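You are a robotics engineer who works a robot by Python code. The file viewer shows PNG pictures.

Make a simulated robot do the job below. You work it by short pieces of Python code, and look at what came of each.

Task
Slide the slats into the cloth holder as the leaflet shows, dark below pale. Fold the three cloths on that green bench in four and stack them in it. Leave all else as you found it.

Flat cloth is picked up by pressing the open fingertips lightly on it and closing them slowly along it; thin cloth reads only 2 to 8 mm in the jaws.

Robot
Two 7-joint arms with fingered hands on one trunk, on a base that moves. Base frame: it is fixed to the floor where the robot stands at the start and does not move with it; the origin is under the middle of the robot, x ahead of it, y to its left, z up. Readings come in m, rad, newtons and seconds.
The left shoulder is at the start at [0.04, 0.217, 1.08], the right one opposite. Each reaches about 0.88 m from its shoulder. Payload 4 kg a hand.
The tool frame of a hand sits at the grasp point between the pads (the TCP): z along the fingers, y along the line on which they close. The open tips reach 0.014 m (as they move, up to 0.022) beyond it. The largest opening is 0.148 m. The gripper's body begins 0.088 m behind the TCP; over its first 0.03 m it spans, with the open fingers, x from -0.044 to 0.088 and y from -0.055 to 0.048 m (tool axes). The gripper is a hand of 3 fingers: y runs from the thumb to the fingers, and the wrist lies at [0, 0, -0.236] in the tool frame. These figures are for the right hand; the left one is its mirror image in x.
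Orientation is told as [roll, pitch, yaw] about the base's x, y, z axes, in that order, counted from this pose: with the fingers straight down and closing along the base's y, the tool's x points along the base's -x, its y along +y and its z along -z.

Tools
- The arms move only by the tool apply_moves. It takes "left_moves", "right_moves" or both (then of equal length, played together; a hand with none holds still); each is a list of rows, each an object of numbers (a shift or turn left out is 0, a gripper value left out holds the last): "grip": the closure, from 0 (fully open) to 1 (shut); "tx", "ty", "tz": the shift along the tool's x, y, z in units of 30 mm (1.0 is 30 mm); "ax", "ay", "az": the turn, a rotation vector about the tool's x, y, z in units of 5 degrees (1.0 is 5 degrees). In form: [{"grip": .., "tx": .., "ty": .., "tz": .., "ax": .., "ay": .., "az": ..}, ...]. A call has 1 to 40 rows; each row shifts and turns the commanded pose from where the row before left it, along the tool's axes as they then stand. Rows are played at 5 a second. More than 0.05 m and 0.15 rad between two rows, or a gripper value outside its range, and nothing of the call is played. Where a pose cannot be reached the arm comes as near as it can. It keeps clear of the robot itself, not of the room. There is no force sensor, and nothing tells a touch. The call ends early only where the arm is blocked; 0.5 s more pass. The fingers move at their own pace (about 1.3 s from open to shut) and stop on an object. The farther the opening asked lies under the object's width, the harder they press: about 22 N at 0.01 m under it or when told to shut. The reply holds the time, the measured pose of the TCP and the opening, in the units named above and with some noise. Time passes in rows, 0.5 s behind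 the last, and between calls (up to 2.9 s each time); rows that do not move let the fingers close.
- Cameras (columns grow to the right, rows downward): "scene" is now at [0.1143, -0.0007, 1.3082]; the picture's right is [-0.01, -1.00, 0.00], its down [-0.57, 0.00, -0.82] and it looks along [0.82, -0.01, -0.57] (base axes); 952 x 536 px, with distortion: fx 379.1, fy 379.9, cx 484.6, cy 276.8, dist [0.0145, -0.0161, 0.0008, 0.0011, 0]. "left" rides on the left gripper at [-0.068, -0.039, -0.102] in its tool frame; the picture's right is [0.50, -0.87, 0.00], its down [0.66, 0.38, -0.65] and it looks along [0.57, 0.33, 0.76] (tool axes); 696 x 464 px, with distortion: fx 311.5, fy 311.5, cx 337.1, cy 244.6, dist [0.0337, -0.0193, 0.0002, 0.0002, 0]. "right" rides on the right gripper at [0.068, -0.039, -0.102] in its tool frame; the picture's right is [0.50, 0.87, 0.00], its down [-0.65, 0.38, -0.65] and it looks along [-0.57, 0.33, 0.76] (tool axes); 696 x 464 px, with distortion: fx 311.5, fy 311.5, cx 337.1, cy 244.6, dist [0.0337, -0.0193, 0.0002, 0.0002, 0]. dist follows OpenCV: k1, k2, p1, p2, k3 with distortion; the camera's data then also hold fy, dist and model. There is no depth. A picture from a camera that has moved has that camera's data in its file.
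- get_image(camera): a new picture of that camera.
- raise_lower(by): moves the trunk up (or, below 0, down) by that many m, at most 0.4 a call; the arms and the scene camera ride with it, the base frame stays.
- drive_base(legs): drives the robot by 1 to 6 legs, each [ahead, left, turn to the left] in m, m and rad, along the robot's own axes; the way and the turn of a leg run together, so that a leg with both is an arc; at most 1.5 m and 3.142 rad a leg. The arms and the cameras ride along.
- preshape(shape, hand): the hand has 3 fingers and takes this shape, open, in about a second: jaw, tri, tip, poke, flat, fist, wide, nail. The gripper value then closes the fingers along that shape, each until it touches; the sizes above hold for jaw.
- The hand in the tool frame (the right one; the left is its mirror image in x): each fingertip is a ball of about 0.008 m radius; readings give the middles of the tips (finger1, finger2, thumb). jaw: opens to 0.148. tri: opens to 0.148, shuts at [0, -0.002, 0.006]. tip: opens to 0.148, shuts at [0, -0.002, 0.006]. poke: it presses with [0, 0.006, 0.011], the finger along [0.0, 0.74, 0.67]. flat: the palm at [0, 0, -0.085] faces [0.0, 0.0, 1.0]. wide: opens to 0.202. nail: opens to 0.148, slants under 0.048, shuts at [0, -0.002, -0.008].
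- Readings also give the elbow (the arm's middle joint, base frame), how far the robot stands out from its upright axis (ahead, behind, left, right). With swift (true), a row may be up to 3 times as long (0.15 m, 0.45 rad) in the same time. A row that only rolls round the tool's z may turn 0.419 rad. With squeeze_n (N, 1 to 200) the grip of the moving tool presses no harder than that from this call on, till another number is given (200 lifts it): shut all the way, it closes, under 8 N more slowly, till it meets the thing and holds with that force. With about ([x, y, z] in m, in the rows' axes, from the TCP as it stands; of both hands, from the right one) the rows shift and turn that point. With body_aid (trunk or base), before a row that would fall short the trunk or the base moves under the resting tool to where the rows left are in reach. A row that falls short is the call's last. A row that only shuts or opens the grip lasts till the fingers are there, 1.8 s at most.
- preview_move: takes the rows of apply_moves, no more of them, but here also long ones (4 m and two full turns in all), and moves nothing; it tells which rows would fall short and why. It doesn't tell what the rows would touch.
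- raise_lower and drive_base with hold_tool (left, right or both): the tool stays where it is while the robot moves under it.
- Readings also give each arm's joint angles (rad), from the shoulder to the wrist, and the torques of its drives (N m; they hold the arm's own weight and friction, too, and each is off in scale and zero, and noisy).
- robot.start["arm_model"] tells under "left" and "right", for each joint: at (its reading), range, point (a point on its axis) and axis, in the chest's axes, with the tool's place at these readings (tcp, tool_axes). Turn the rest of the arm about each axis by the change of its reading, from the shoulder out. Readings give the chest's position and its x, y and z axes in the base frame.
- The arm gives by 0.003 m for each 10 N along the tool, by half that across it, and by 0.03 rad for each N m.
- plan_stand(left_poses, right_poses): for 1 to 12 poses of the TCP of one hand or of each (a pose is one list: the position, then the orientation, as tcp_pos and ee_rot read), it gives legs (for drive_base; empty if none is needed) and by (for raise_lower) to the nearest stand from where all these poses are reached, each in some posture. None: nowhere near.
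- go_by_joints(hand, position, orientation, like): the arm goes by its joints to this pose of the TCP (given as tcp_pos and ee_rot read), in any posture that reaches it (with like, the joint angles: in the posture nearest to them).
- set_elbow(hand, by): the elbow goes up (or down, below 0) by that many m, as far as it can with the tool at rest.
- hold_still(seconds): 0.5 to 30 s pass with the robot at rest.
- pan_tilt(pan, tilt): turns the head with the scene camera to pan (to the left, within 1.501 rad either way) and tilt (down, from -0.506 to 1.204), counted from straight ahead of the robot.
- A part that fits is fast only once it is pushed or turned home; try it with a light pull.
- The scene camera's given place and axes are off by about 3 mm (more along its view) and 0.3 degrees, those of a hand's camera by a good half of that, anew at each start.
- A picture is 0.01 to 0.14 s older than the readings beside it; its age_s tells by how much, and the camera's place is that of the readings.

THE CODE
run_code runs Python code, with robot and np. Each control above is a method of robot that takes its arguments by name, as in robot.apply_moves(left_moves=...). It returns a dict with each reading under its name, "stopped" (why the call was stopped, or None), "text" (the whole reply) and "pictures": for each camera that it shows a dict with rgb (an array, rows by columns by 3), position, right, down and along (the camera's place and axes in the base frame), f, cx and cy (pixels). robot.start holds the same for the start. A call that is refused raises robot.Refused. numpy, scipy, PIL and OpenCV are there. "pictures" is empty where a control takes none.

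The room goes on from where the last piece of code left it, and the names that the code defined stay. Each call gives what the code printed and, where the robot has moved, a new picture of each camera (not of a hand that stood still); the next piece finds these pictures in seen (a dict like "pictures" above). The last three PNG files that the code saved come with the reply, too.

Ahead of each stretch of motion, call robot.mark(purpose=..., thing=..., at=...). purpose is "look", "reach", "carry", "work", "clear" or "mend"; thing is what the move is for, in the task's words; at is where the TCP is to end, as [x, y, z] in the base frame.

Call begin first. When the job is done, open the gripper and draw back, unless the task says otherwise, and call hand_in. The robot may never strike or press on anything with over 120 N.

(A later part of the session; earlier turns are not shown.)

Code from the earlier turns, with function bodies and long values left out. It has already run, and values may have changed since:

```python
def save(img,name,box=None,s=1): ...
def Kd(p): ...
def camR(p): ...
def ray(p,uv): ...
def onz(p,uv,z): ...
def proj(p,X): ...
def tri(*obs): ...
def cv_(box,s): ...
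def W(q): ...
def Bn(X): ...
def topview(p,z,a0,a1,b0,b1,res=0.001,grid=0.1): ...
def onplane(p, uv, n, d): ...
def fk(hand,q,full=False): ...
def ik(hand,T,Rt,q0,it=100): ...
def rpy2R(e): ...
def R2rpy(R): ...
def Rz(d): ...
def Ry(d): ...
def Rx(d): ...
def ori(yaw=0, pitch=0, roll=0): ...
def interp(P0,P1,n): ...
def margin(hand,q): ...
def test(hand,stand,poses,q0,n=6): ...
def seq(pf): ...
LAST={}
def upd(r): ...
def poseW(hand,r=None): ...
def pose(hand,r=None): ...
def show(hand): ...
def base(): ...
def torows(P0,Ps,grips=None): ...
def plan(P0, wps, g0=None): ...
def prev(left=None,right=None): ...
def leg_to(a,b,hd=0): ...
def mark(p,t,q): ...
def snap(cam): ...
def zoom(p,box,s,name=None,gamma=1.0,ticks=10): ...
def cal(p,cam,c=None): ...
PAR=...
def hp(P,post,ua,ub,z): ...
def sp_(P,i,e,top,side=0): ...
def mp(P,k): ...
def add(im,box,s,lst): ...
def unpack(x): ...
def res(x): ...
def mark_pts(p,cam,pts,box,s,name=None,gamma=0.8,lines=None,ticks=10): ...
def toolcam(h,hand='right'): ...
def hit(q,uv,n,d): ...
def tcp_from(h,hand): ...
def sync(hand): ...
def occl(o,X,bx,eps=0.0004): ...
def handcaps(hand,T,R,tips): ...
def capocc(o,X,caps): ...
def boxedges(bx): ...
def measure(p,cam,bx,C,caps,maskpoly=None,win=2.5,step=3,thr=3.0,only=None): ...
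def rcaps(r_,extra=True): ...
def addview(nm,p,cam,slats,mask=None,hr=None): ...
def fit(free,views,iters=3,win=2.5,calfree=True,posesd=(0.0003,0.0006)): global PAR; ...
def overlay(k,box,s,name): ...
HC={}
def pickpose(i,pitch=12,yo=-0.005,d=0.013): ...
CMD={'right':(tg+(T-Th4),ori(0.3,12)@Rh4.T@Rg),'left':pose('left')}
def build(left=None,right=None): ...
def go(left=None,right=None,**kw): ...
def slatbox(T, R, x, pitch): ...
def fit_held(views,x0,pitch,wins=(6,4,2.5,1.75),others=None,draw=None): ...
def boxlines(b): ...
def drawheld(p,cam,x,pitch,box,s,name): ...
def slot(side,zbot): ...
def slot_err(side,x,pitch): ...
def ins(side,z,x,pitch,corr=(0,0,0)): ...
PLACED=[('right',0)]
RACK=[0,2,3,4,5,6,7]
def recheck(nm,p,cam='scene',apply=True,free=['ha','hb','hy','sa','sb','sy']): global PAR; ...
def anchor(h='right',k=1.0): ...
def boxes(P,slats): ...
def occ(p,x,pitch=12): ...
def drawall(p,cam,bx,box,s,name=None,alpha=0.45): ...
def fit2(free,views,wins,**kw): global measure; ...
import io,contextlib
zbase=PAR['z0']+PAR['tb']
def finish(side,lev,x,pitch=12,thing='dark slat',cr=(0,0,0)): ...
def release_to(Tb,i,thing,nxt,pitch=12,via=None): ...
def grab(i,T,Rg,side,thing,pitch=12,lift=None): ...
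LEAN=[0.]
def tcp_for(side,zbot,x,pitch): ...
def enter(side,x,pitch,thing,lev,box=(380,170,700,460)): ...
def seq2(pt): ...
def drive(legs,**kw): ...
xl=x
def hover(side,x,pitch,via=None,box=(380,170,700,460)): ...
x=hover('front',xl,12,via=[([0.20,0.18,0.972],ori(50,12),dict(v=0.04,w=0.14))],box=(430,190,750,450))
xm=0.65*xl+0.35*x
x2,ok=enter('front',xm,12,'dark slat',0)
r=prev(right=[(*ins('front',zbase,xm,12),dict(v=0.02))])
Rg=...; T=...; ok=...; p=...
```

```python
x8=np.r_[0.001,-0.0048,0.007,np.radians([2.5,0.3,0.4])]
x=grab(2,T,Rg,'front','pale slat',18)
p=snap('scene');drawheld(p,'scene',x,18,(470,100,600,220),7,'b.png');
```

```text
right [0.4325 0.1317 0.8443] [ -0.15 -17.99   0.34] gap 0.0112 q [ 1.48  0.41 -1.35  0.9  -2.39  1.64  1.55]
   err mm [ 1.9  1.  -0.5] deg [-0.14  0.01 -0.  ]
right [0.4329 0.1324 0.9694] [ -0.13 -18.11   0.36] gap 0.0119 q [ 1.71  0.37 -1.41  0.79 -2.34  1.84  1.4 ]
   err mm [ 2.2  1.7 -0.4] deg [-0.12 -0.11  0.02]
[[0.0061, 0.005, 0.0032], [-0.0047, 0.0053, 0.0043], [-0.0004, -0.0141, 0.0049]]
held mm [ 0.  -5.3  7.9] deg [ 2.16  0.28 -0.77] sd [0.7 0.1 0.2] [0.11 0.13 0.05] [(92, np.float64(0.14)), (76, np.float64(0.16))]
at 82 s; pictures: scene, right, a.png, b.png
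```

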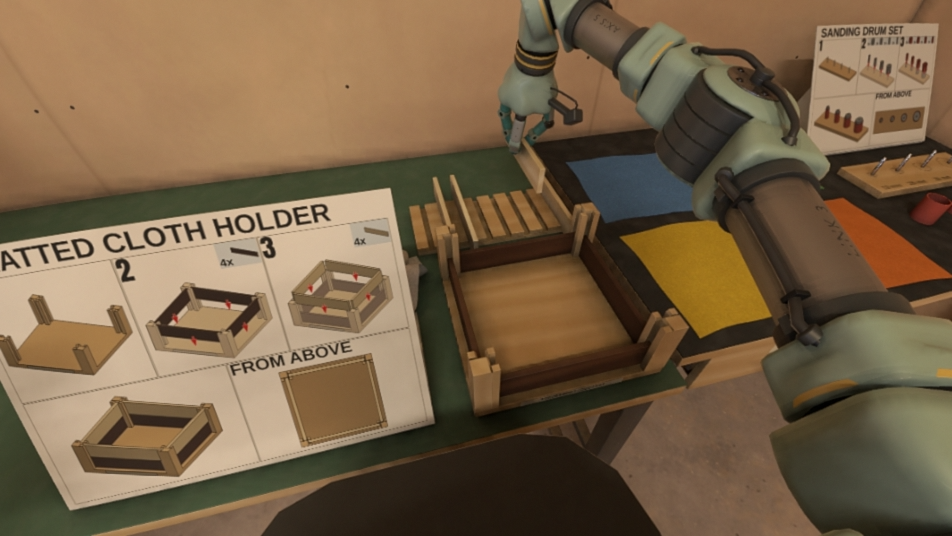

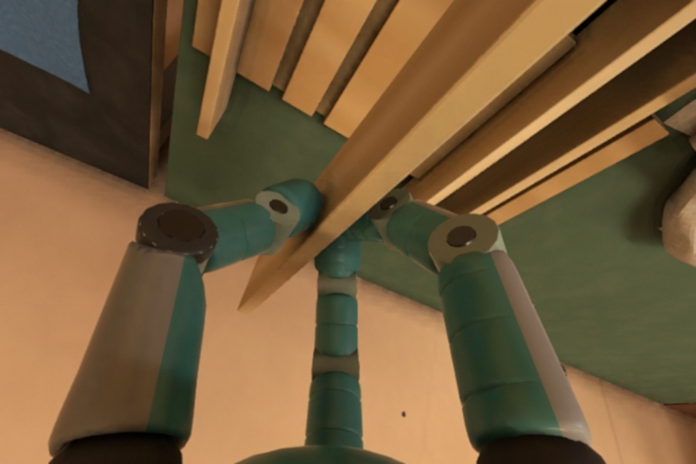

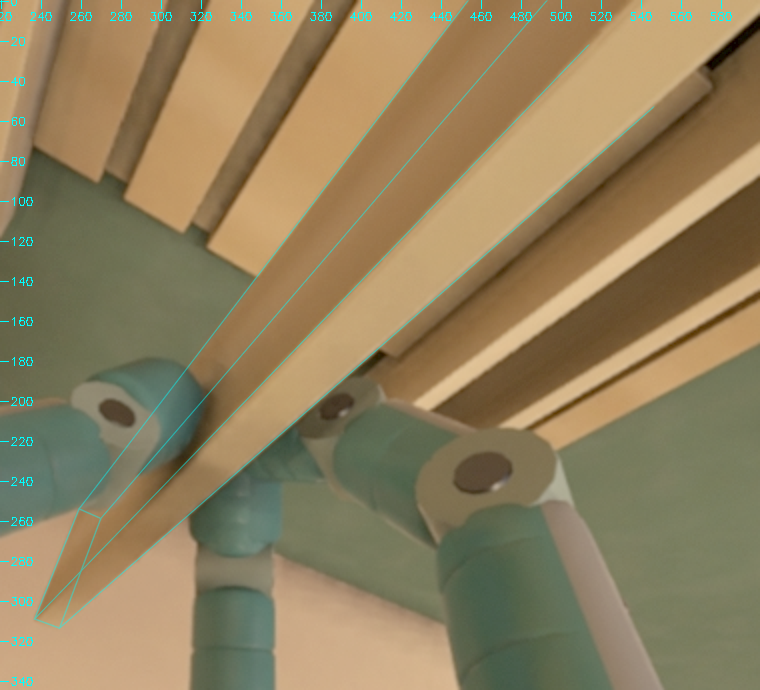

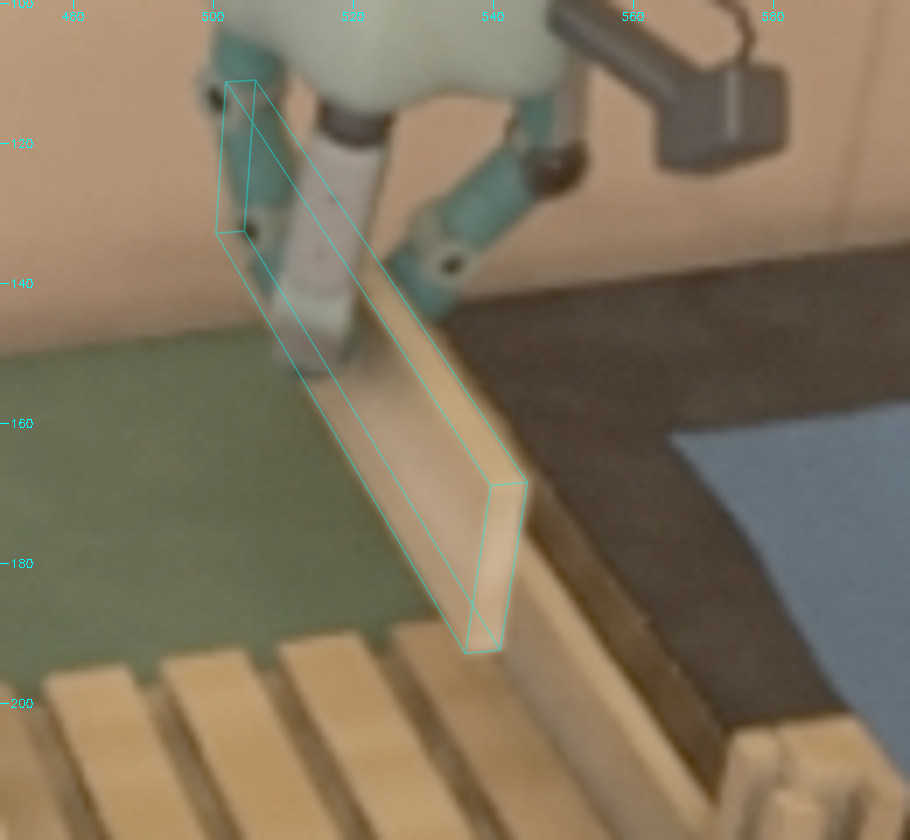

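```python
xl=x;anchor(k=0.5)
x=hover('front',xl,18,via=[([0.20,0.16,0.972],ori(50,18),dict(v=0.04,w=0.14))],box=(430,190,750,450))
```

```text
15 rows: every row is in reach
right fingertips at the last pose, as now bent (base frame): [[0.549, -0.08, 0.947], [0.554, -0.071, 0.949], [0.568, -0.085, 0.948]]
right [0.041  0.1702 0.9522] [ -1.85 -18.42  91.94] gap 0.0113 q [ 1.6   1.07 -1.2   2.39 -1.79  1.83  0.76]
   err mm [-0.1 -0.3  0.3] deg [ 0.16 -0.09  0.28]
bottom ends err mm (along,across,height over post): [[-0.2, -0.6, 8.0], [-0.2, 0.6, 8.6]] rot [ 0.4  -0.15  0.28]
held mm [-2.1 -4.4  7.3] deg [ 0.21 -0.87 -0.92] sd [0.5 0.1 0.2] [0.4  0.19 0.1 ] [(28, np.float64(0.38)), (33, np.float64(0.53))]
bottom ends err mm (along,across,height over post): [[-1.4, -0.9, 5.0], [-1.4, -0.3, 10.3]] rot [-1.53 -1.33  0.13]
at 85 s; pictures: scene, right, a.png, b.png
```

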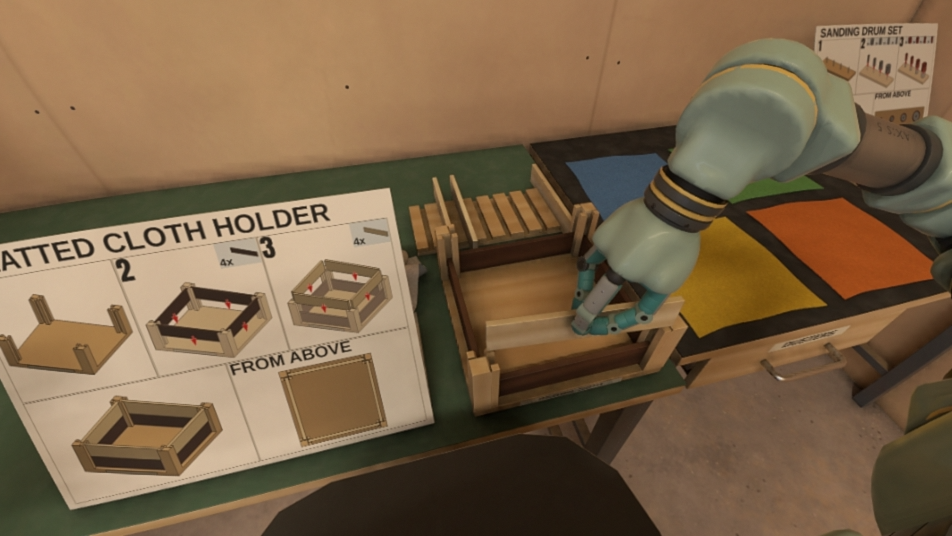

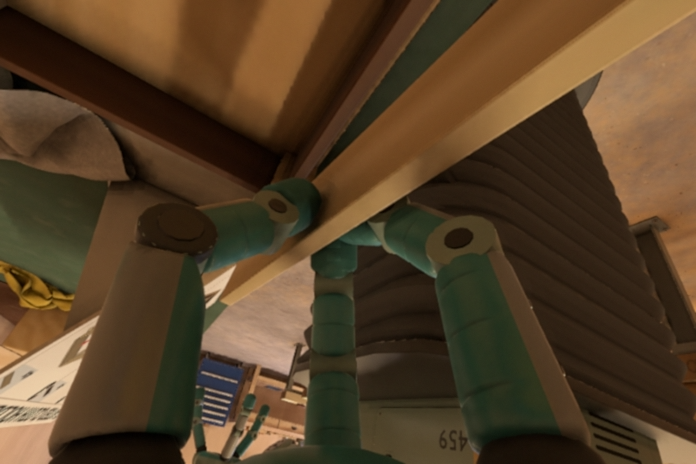

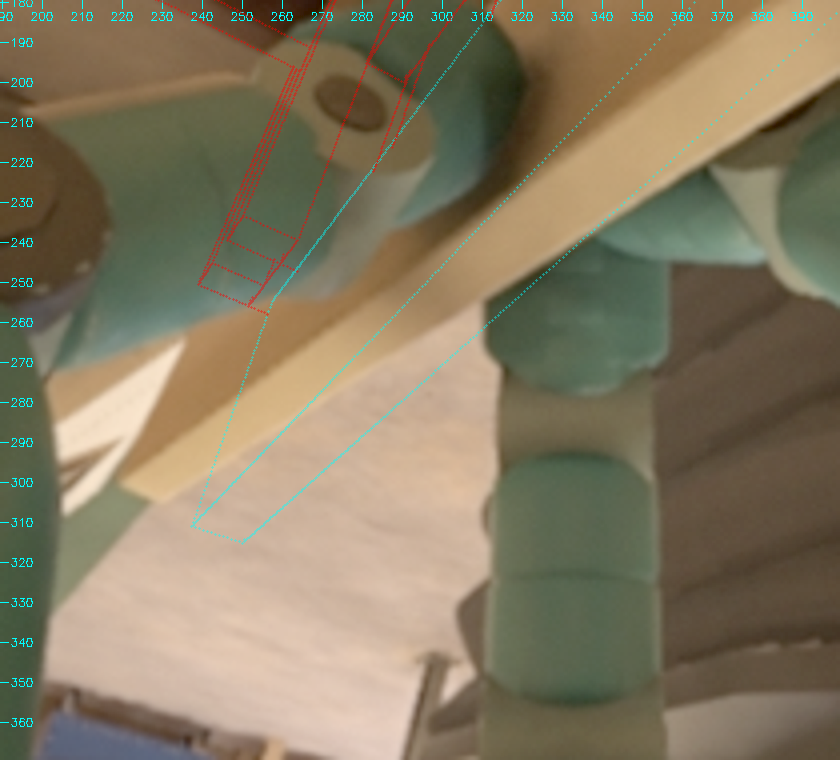

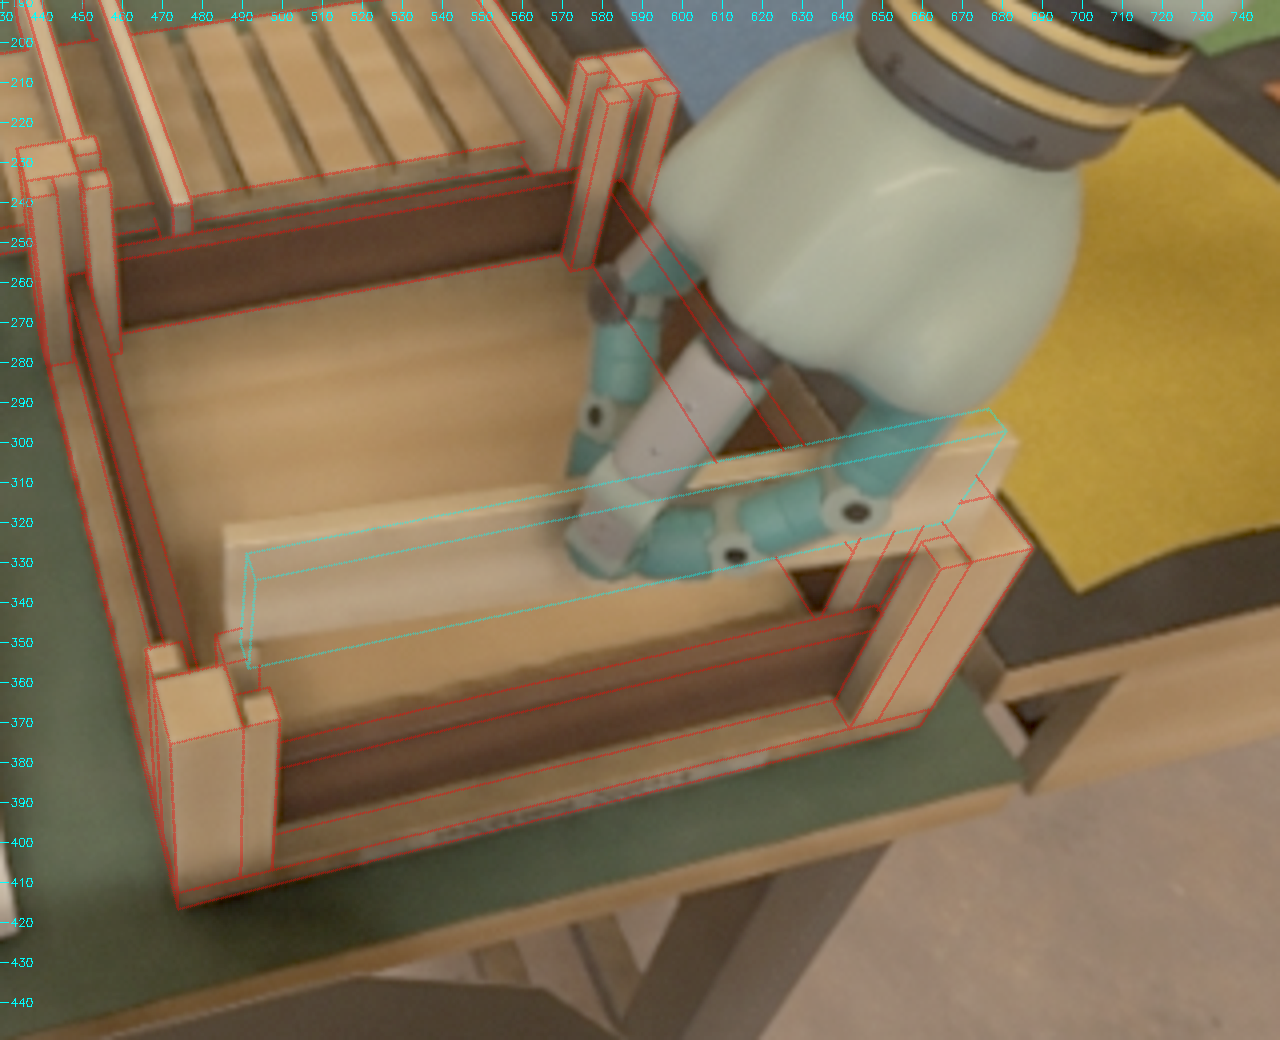

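```python
h=HC['right'];p=snap('scene');print(LAST['right_fingertips'])
x=fit_held([(h,'right'),(p,'scene')],xl+[0,-0.001,0,0,0,np.radians(-6.5)],18,wins=(9,6,4,2.5,1.75),others=boxes(PAR,PLACED))
x=fit_held([(h,'right'),(p,'scene')],x,18,wins=(2.5,1.75),others=boxes(PAR,PLACED))
slot_err('front',x,18)
drawheld(h,'right',x,18,(200,0,696,345),2.5,'a.png');drawheld(p,'scene',x,18,(450,280,700,430),5,'b.png');
```

```text
[[0.0044, 0.0049, 0.0033], [-0.0057, 0.0027, 0.0048], [-0.0001, -0.0151, 0.0051]]
held mm [ 2.4 -6.4  8.4] deg [ 4.05  1.25 -6.88] sd [0.2 0.1 0.1] [0.13 0.09 0.06] [(88, np.float64(0.31)), (101, np.float64(0.31))]
held mm [ 2.4 -6.4  8.4] deg [ 4.05  1.25 -6.88] sd [0.2 0.1 0.1] [0.14 0.09 0.06] [(88, np.float64(0.3)), (100, np.float64(0.31))]
bottom ends err mm (along,across,height over post): [[2.2, 12.0, 10.6], [1.0, -11.1, 7.2]] rot [ 2.31  0.74 -5.84]
at 85 s; pictures: a.png, b.png
```

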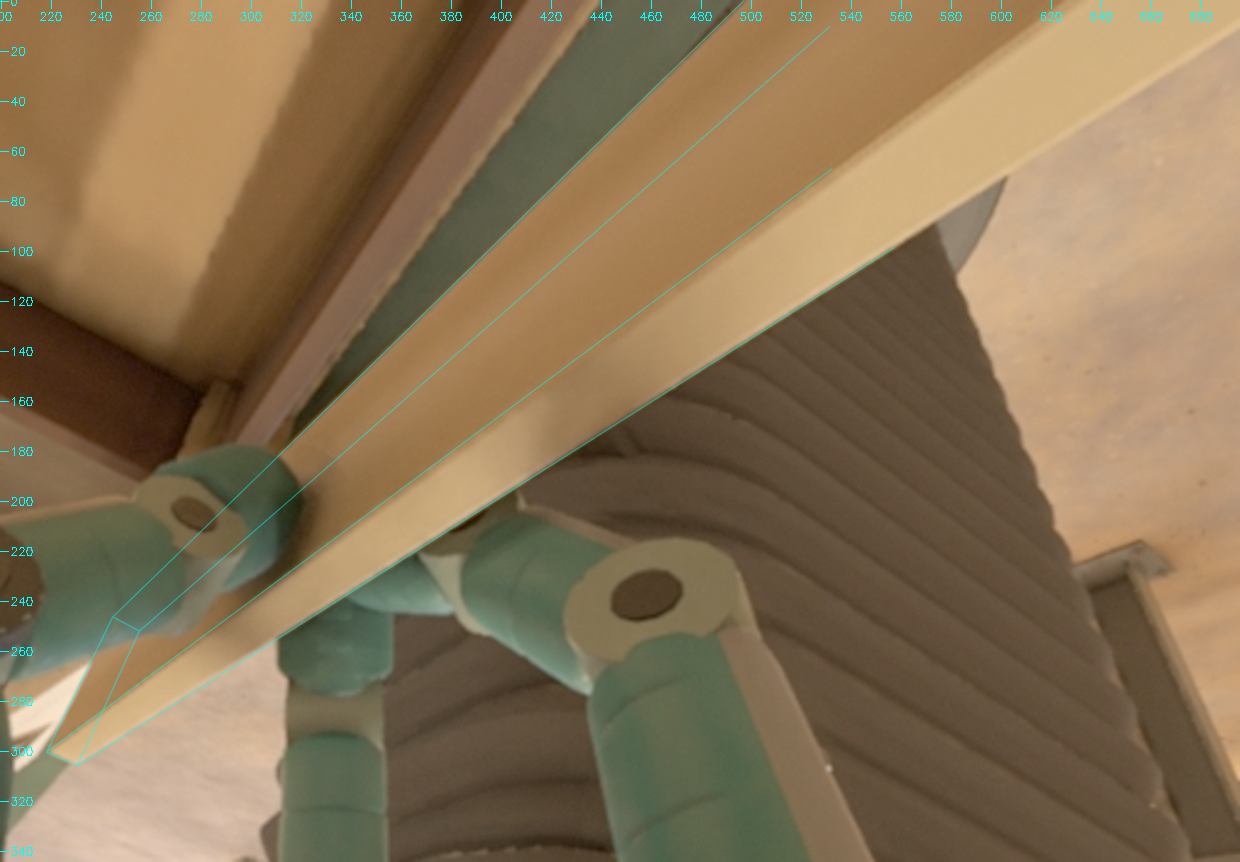

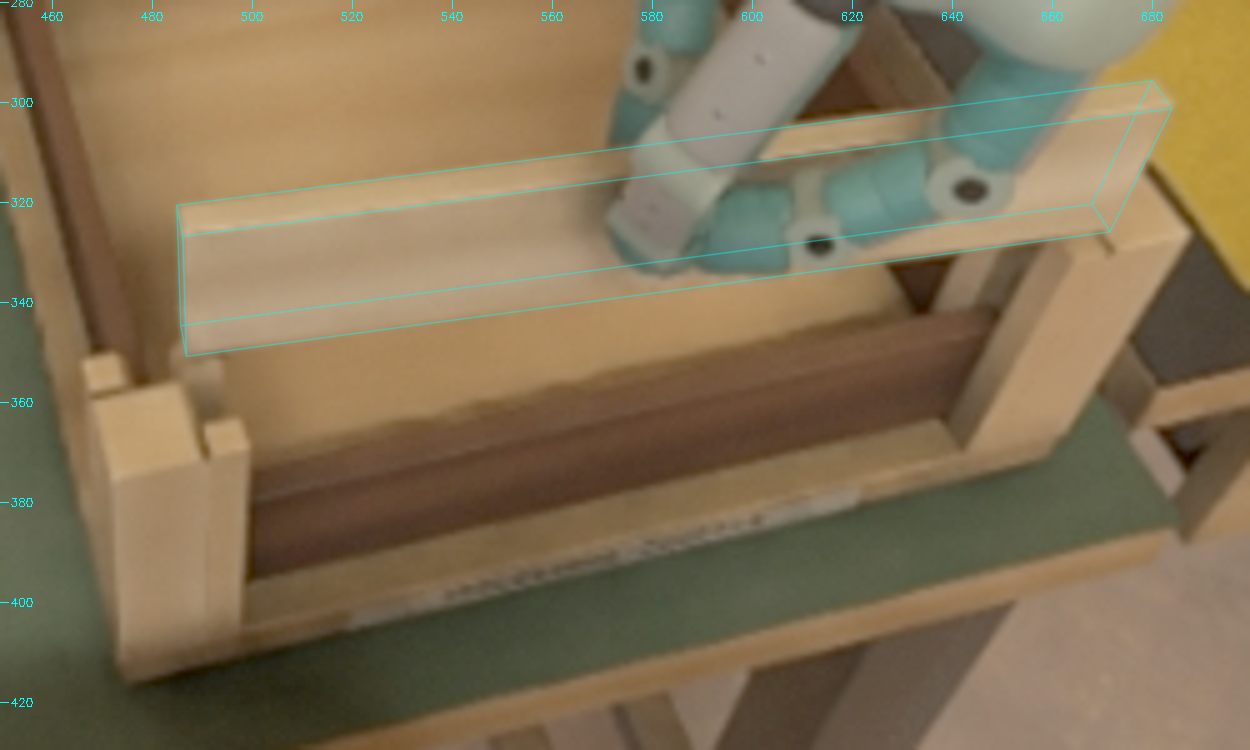

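```python
LEAN[0]=1.0
anchor(k=0.7)
mark("mend","pale slat",tcp_for('front',PAR['zt']+0.006,x,18)[0])
w=[(*ins('front',PAR['zt']+0.006,x,18),dict(n=3))]
r=prev(right=w);go(right=w)
h=HC['right'];p=snap('scene');print(LAST['right_fingertips'])
x=fit_held([(h,'right'),(p,'scene')],x,18,wins=(6,4,2.5,1.75),others=boxes(PAR,PLACED))
slot_err('front',x,18)
drawheld(h,'right',x,18,(200,0,696,345),2,'a.png');drawheld(p,'scene',x,18,(450,280,700,430),5,'b.png');
```

```text
3 rows: every row is in reach
right fingertips at the last pose, as now bent (base frame): [[0.548, -0.081, 0.944], [0.554, -0.073, 0.946], [0.568, -0.086, 0.945]]
right [0.0407 0.1682 0.9492] [ -3.38 -19.04  97.98] gap 0.0121 q [ 1.59  1.09 -1.2   2.38 -1.78  1.81  0.63]
   err mm [-0.3  0.6  0.1] deg [-0.04 -0.08 -0.29]
[[0.0033, 0.0049, 0.0019], [-0.0068, 0.0024, 0.0039], [-0.0001, -0.0151, 0.0051]]
held mm [ 2.3 -5.7  7.9] deg [ 3.49  1.7  -8.56] sd [0.3 0.1 0.1] [0.12 0.1  0.07] [(87, np.float64(0.16)), (85, np.float64(0.38))]
bottom ends err mm (along,across,height over post): [[0.1, 4.3, 6.3], [0.0, -3.5, 4.7]] rot [ 0.35  0.41 -1.99]
at 86 s; pictures: scene, right, a.png, b.png
```

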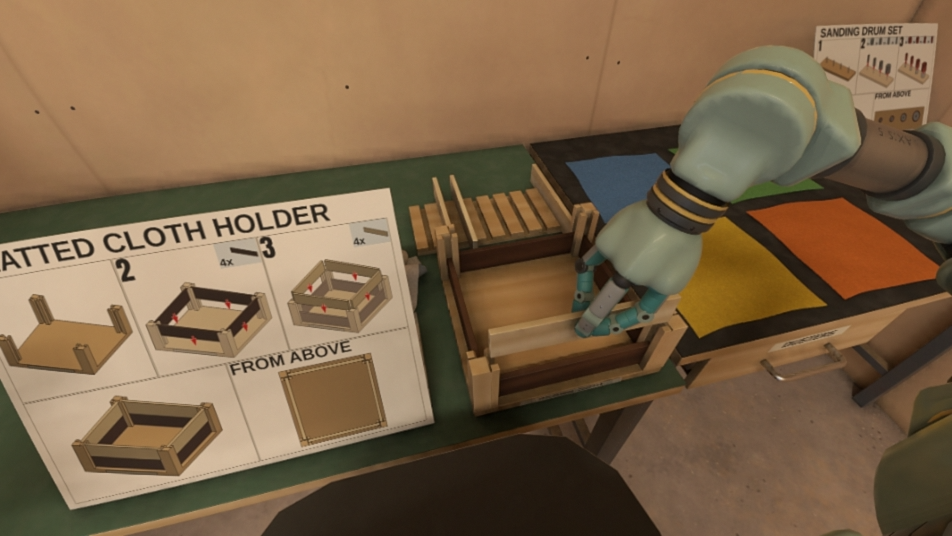

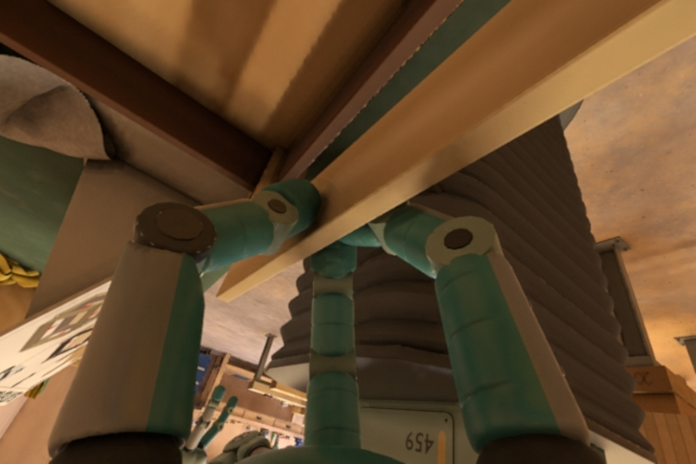

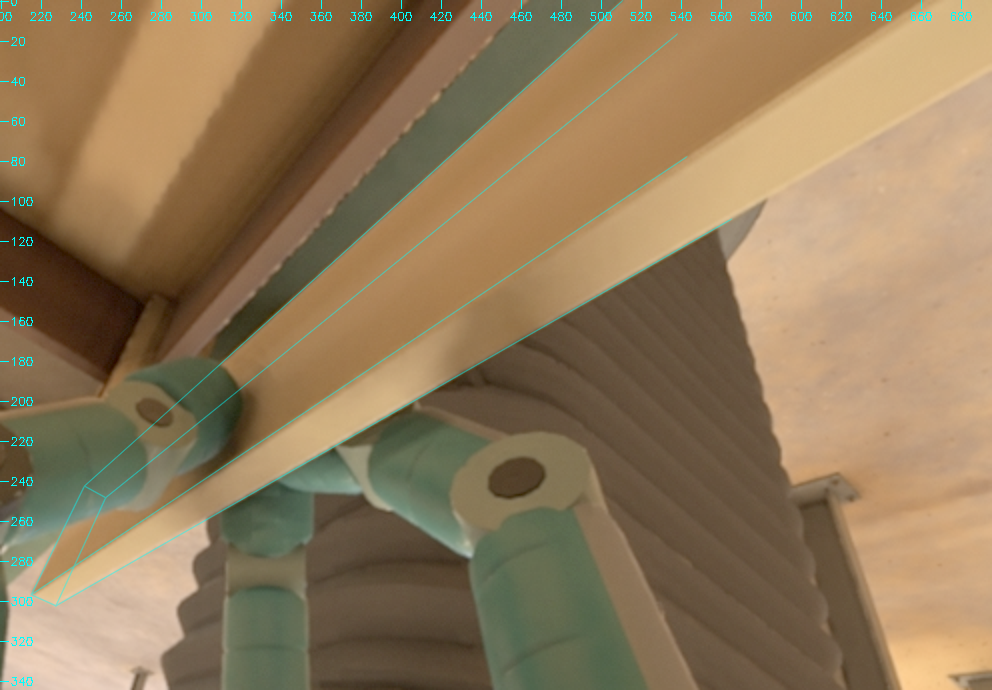

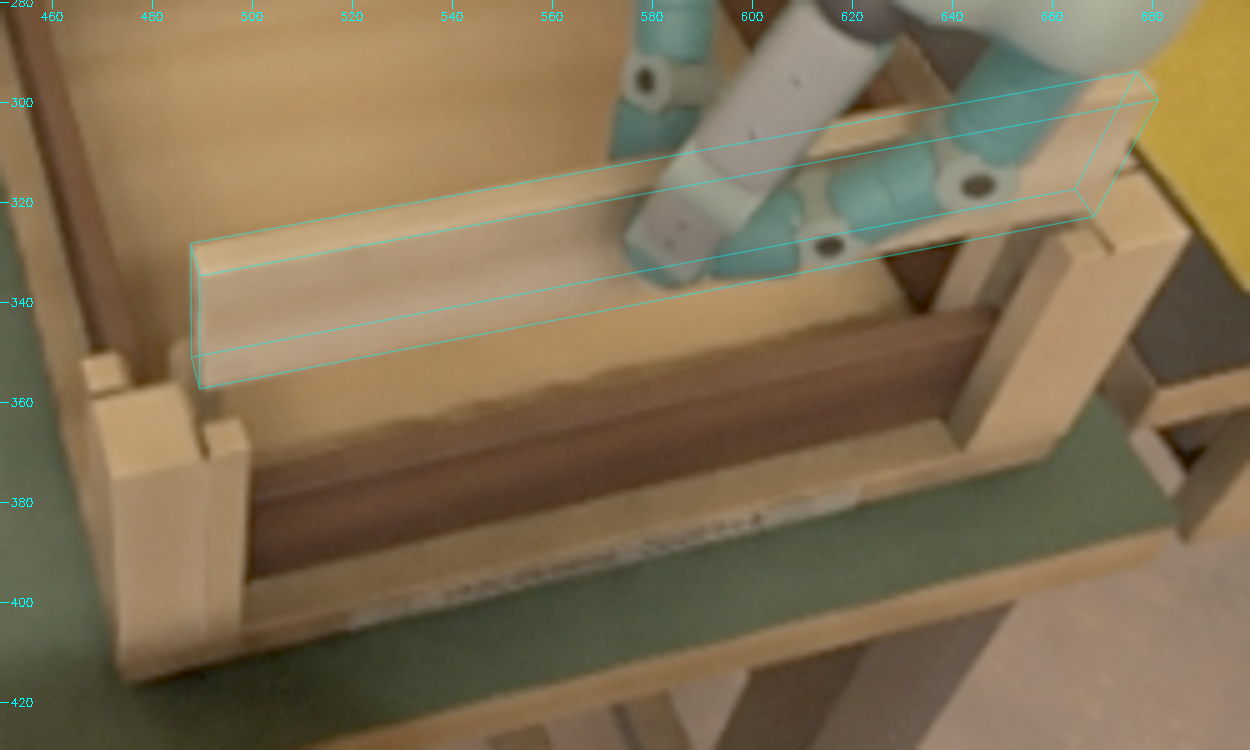

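```python
xa=x+[0,0,0,0,0,np.radians(-0.7)]
anchor(k=0.5)
mark("work","pale slat",tcp_for('front',zbase+PAR['H'],x,18)[0])
T_,R_=ins('front',PAR['zt']+0.003,xa,18);T2,R2=ins('front',PAR['zt']-0.012,xa,18)
go(right=[(T_,Rz(0.25)@R_,dict(n=1)),(T2,Rz(0.25)@R2,dict(n=3))])
h=HC['right'];p=snap('scene');print(LAST['right_fingertips'])
x2=fit_held([(h,'right'),(p,'scene')],xa,18,wins=(9,6,4,2.5,1.75),others=boxes(PAR,PLACED))
slot_err('front',x2,18)
drawheld(h,'right',x2,18,(200,0,696,345),2,'a.png');drawheld(p,'scene',x2,18,(450,280,700,430),5,'b.png');
```

```text
right [0.0415 0.1669 0.9319] [ -3.13 -19.55 100.94] gap 0.0121 q [ 1.54  1.1  -1.22  2.37 -1.79  1.77  0.57]
   err mm [-0.1 -0.7  0.2] deg [ 0.06 -0.32  0.11]
[[0.0028, 0.0049, 0.0023], [-0.0073, 0.0029, 0.0047], [-0.0001, -0.0151, 0.0051]]
held mm [ 3.8 -6.4  8.4] deg [ 4.82  6.07 -9.81] sd [0.3 0.1 0.1] [0.13 0.1  0.07] [(74, np.float64(0.21)), (83, np.float64(0.21))]
bottom ends err mm (along,across,height over post): [[-2.2, 0.7, -2.4], [-2.8, -0.2, -19.7]] rot [ 1.65  4.39 -0.29]
at 88 s; pictures: scene, right, a.png, b.png
```

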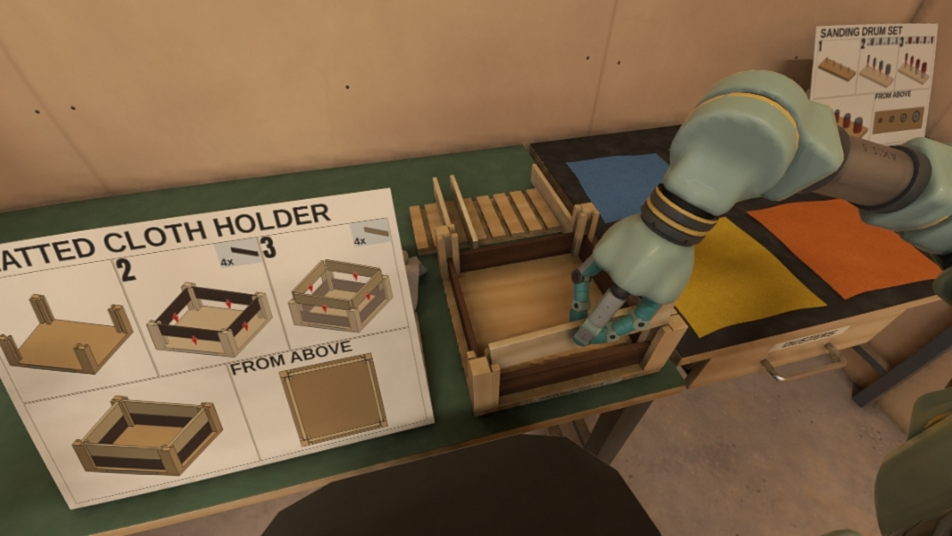

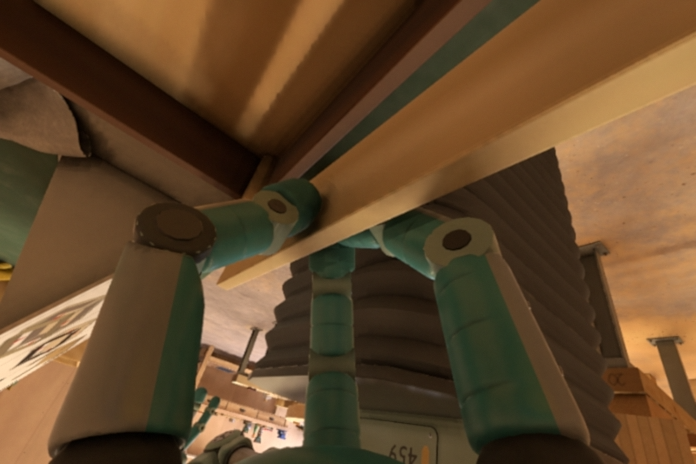

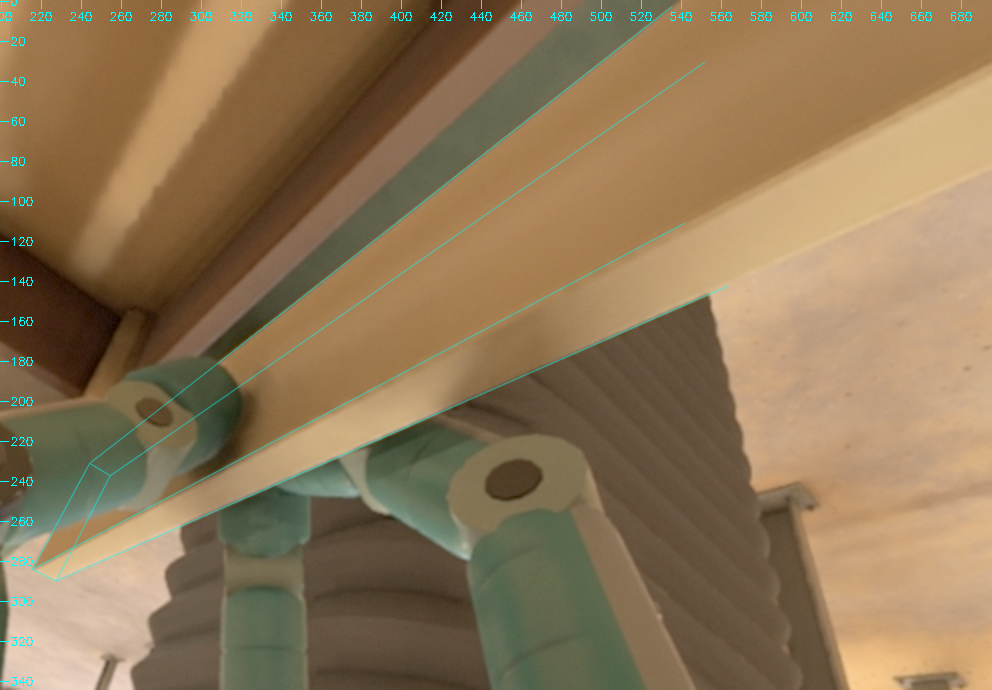

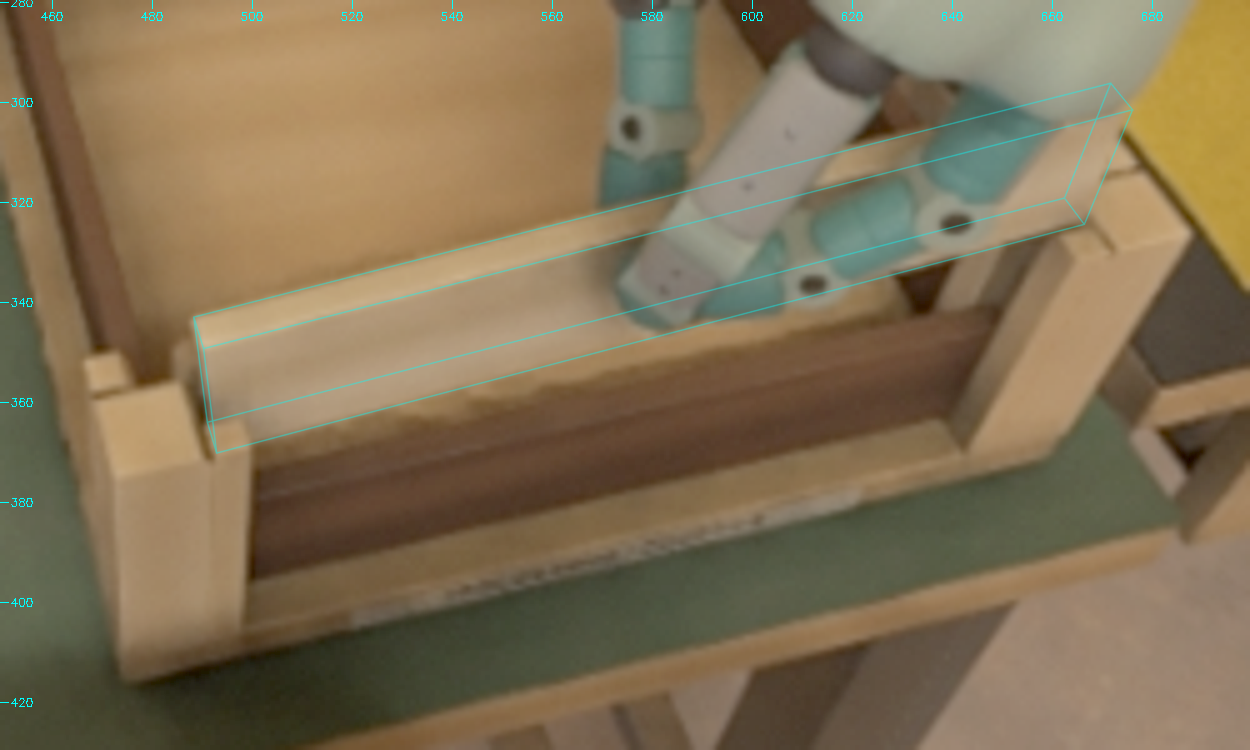

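```python
anchor(k=0.5)
Tc,Rc=CMD['right']
xa=x2.copy();xa[4]=np.radians(4.2);xa[5]-=np.radians(0.3);xa[0]-=0.0008
T2,R2=ins('front',PAR['zt']-0.016,xa,18);print(T2-Tc,np.degrees(R2rpy(R2)),np.degrees(R2rpy(Rc)))
mark("mend","pale slat",T2)
go(right=[(Tc+[0.0004,0.0022,0.0005],Rz(0.5)@Rc,dict(n=2)),(T2,R2,dict(n=3))])
h=HC['right'];p=snap('scene');print(LAST['right_fingertips'])
x3=fit_held([(h,'right'),(p,'scene')],xa,18,wins=(9,6,4,2.5,1.75),others=boxes(PAR,PLACED))
slot_err('front',x3,18)
drawheld(p,'scene',x3,18,(450,280,700,430),5,'b.png');
```

```text
[-0.0003 -0.0001 -0.0049] [ -4.4964 -21.8763 101.9379] [ -2.7828 -19.5539 100.7144]
right [0.04   0.1672 0.9272] [ -4.69 -21.79 102.3 ] gap 0.0121 q [ 1.5   1.14 -1.2   2.39 -1.78  1.71  0.55]
   err mm [-1.3  0.1  0.3] deg [-0.05 -0.19  0.29]
[[0.0019, 0.0045, 0.002], [-0.0073, 0.0029, 0.0047], [-0.0001, -0.0151, 0.0051]]
held mm [ 6.8 -7.5  9.5] deg [ 4.87  6.47 -7.77] sd [0.4 0.1 0.1] [0.27 0.11 0.09] [(22, np.float64(0.56)), (72, np.float64(0.13))]
bottom ends err mm (along,across,height over post): [[2.3, -4.4, -9.5], [1.9, 5.7, -18.9]] rot [0.57 2.39 2.54]
at 89 s; pictures: scene, right, b.png
```

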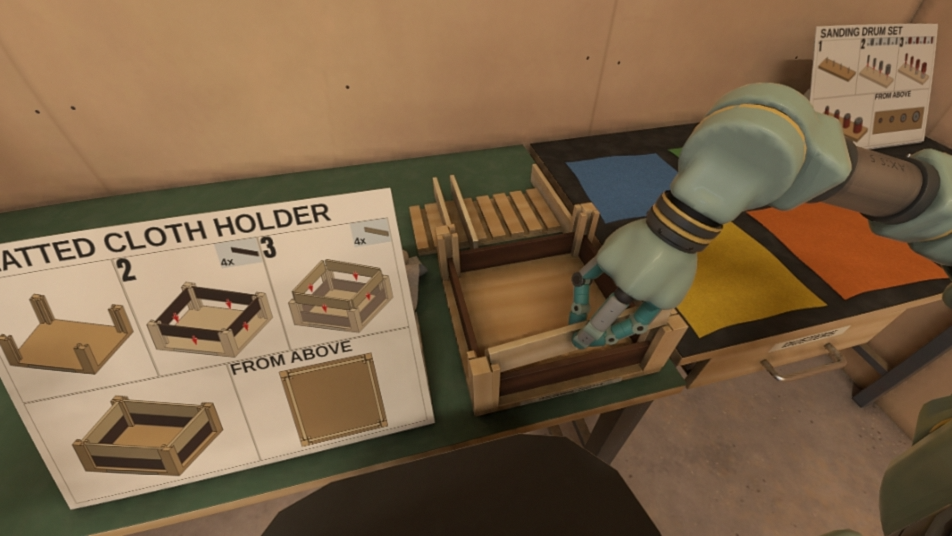

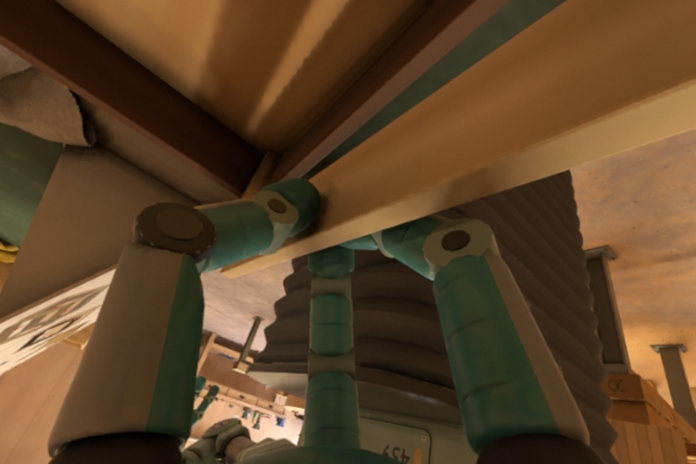

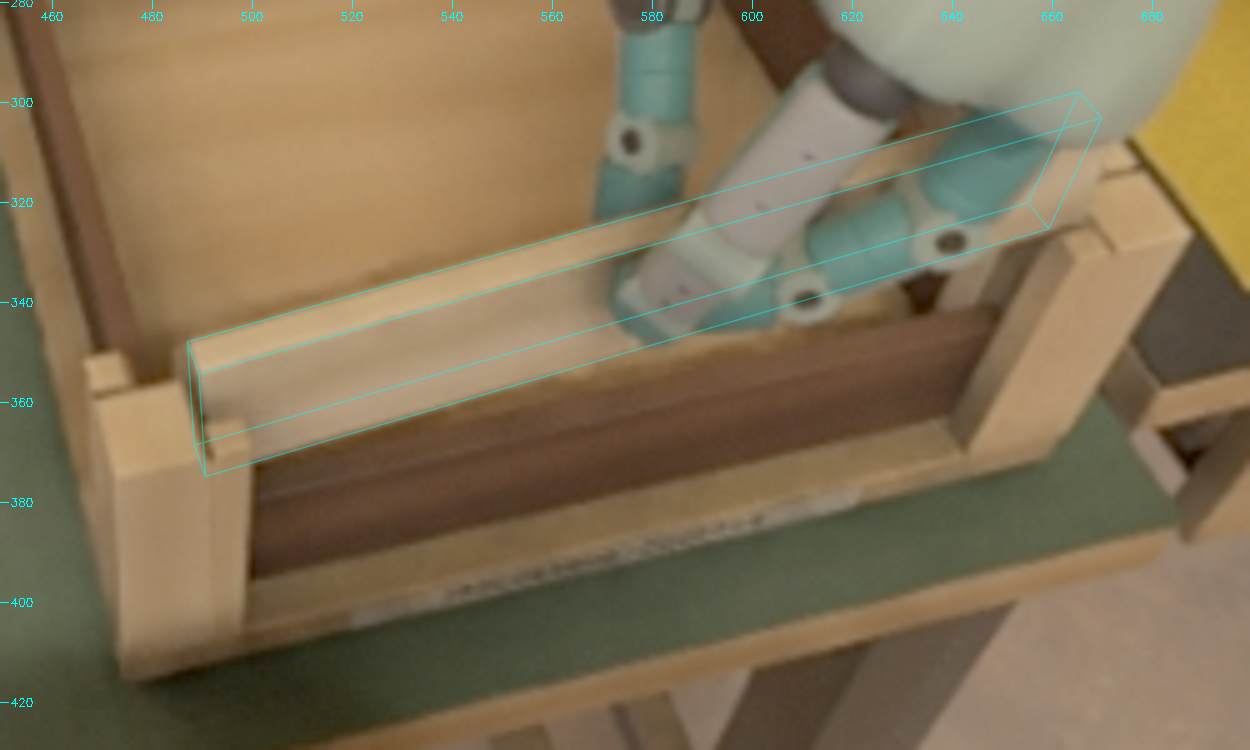

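```python
for pp,yy in((8,-10.3),(10,-10.3),(11,-11)):
    xs=x2.copy();xs[4]=np.radians(pp);xs[5]=np.radians(yy)
    x3=fit_held([(h,'right'),(p,'scene')],xs,18,wins=(9,6,4,2.5,1.75),others=boxes(PAR,PLACED));slot_err('front',x3,18)
drawheld(h,'right',x3,18,(200,0,696,345),2,'a.png');drawheld(p,'scene',x3,18,(450,280,700,430),5,'b.png');zoom(p,(630,290,700,360),12,'c.png',0.8);
```

```text
held mm [ 5.4 -7.7  8.9] deg [  6.24  10.38 -10.35] sd [0.3 0.1 0.1] [0.16 0.09 0.08] [(65, np.float64(0.14)), (75, np.float64(0.24))]
bottom ends err mm (along,across,height over post): [[-1.5, 1.2, -2.2], [-2.9, 1.0, -27.1]] rot [ 1.68  6.31 -0.14]
held mm [ 5.4 -7.6  8.9] deg [  6.18  10.36 -10.37] sd [0.3 0.1 0.1] [0.17 0.09 0.08] [(68, np.float64(0.16)), (75, np.float64(0.25))]
bottom ends err mm (along,across,height over post): [[-1.5, 1.2, -2.2], [-2.9, 0.9, -27.1]] rot [ 1.63  6.29 -0.16]
held mm [ 5.4 -7.6  9. ] deg [  5.99  10.5  -10.37] sd [0.3 0.1 0.1] [0.14 0.11 0.08] [(69, np.float64(0.19)), (74, np.float64(0.2))]
bottom ends err mm (along,across,height over post): [[-1.6, 1.2, -1.9], [-3.0, 0.8, -27.2]] rot [ 1.43  6.41 -0.17]
at 89 s; pictures: a.png, b.png, c.png
```

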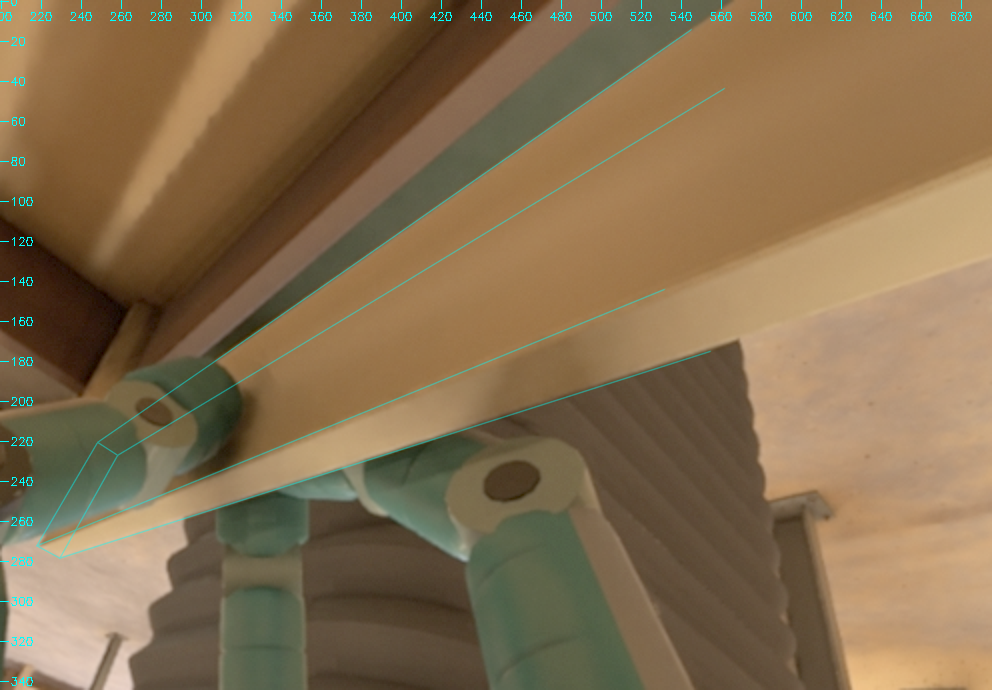

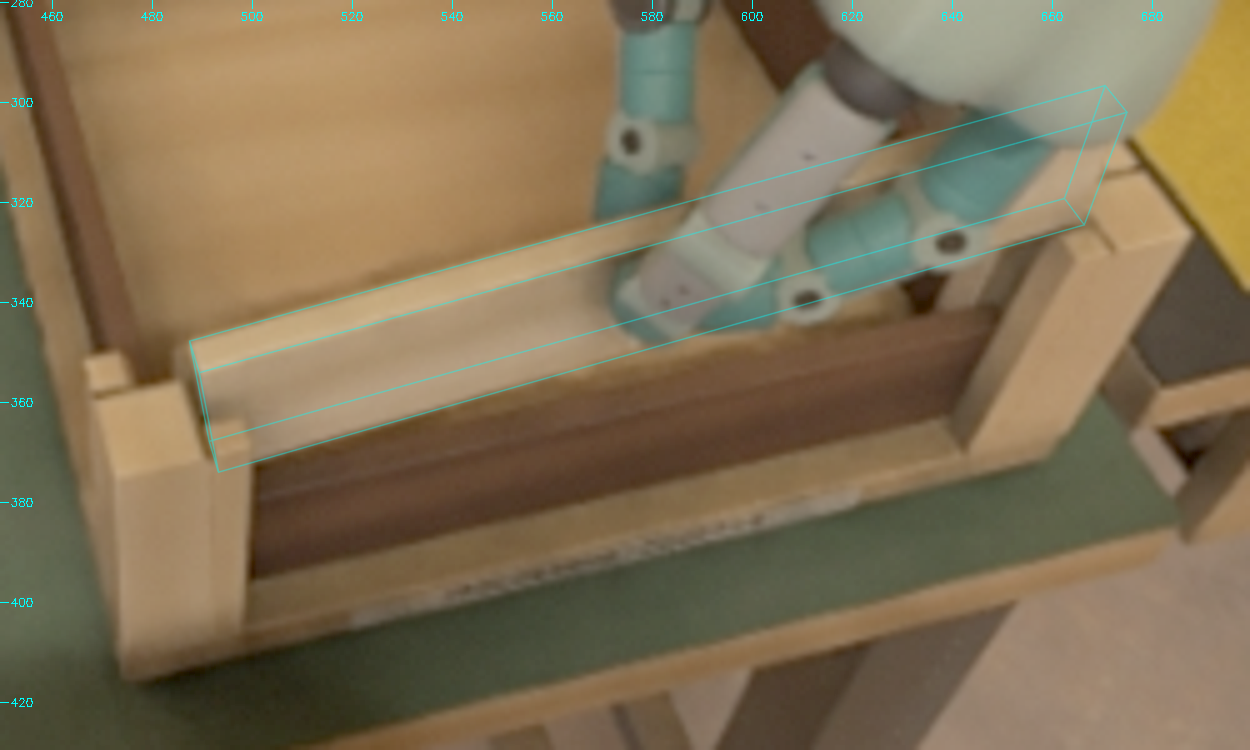

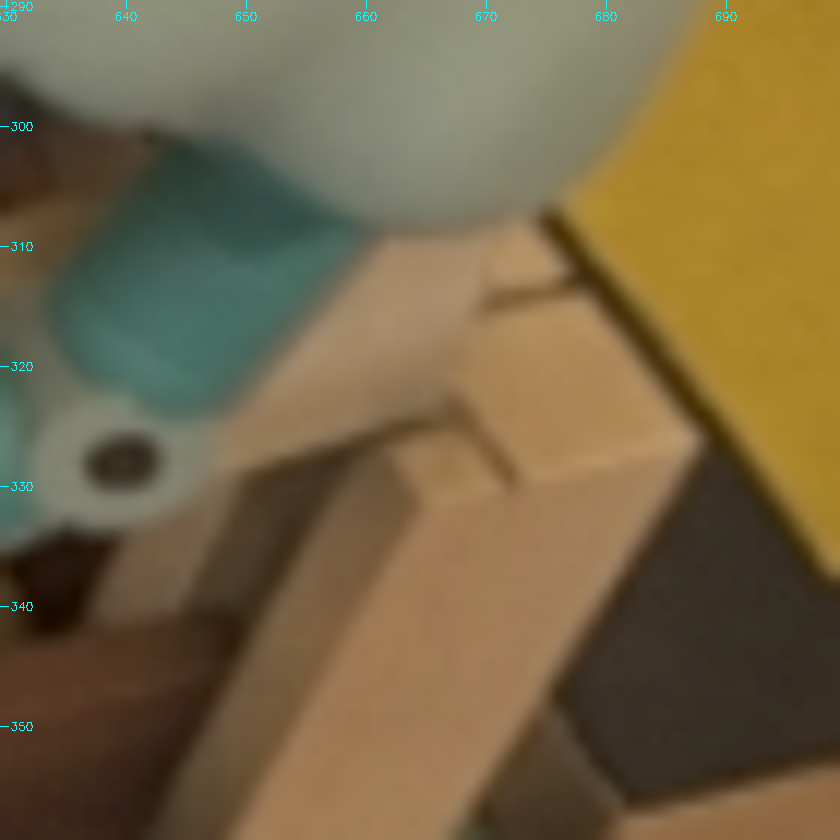

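```python
Tc,Rc=CMD['right']
go(right=[(Tc+[0.0016,0.0018,0.0],Rz(0.45)@Rc,dict(n=2))])
h=HC['right'];p=snap('scene');print(LAST['right_fingertips'])
def multi(x0,pitch,side,dp=(-3,0,2),dy=(-0.8,0.5)):
    best=None
    for a_ in dp:
        for b_ in dy:
            xs=x0+np.r_[0,0,0,0,np.radians(a_),np.radians(b_)]
            f=io.StringIO()
            with contextlib.redirect_stdout(f): xx=fit_held([(HC['right'],'right'),(p,'scene')],xs,pitch,wins=(8,5,3,1.75),others=boxes(PAR,PLACED))
            import re
            sc=sum(int(n)*max(0,0.7-float(m)) for n,m in re.findall(r'\((\d+), np.float64\(([\d.]+)\)\)',f.getvalue()))
            if best is None or sc>best[0]: best=(sc,xx,f.getvalue())
    print(best[2],end='');slot_err(side,best[1],pitch);return best[1]
x4=multi(x3,18,'front')
drawheld(p,'scene',x4,18,(450,280,700,430),5,'b.png');
```

```text
right [0.0418 0.1679 0.9261] [ -4.61 -21.74 102.22] gap 0.0121 q [ 1.5   1.13 -1.21  2.38 -1.78  1.71  0.55]
   err mm [-1.1 -1.1 -0.8] deg [-0.11 -0.13 -0.21]
[[0.0019, 0.0045, 0.002], [-0.0073, 0.0029, 0.0047], [-0.0001, -0.0151, 0.0051]]
held mm [ 4.9 -7.5  8.9] deg [  6.43  10.34 -10.45] sd [0.3 0.1 0.1] [0.16 0.09 0.08] [(69, np.float64(0.13)), (71, np.float64(0.18))]
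bottom ends err mm (along,across,height over post): [[-1.5, -0.1, -3.3], [-2.9, -0.8, -28.4]] rot [ 1.95  6.35 -0.28]
at 90 s; pictures: scene, b.png
```

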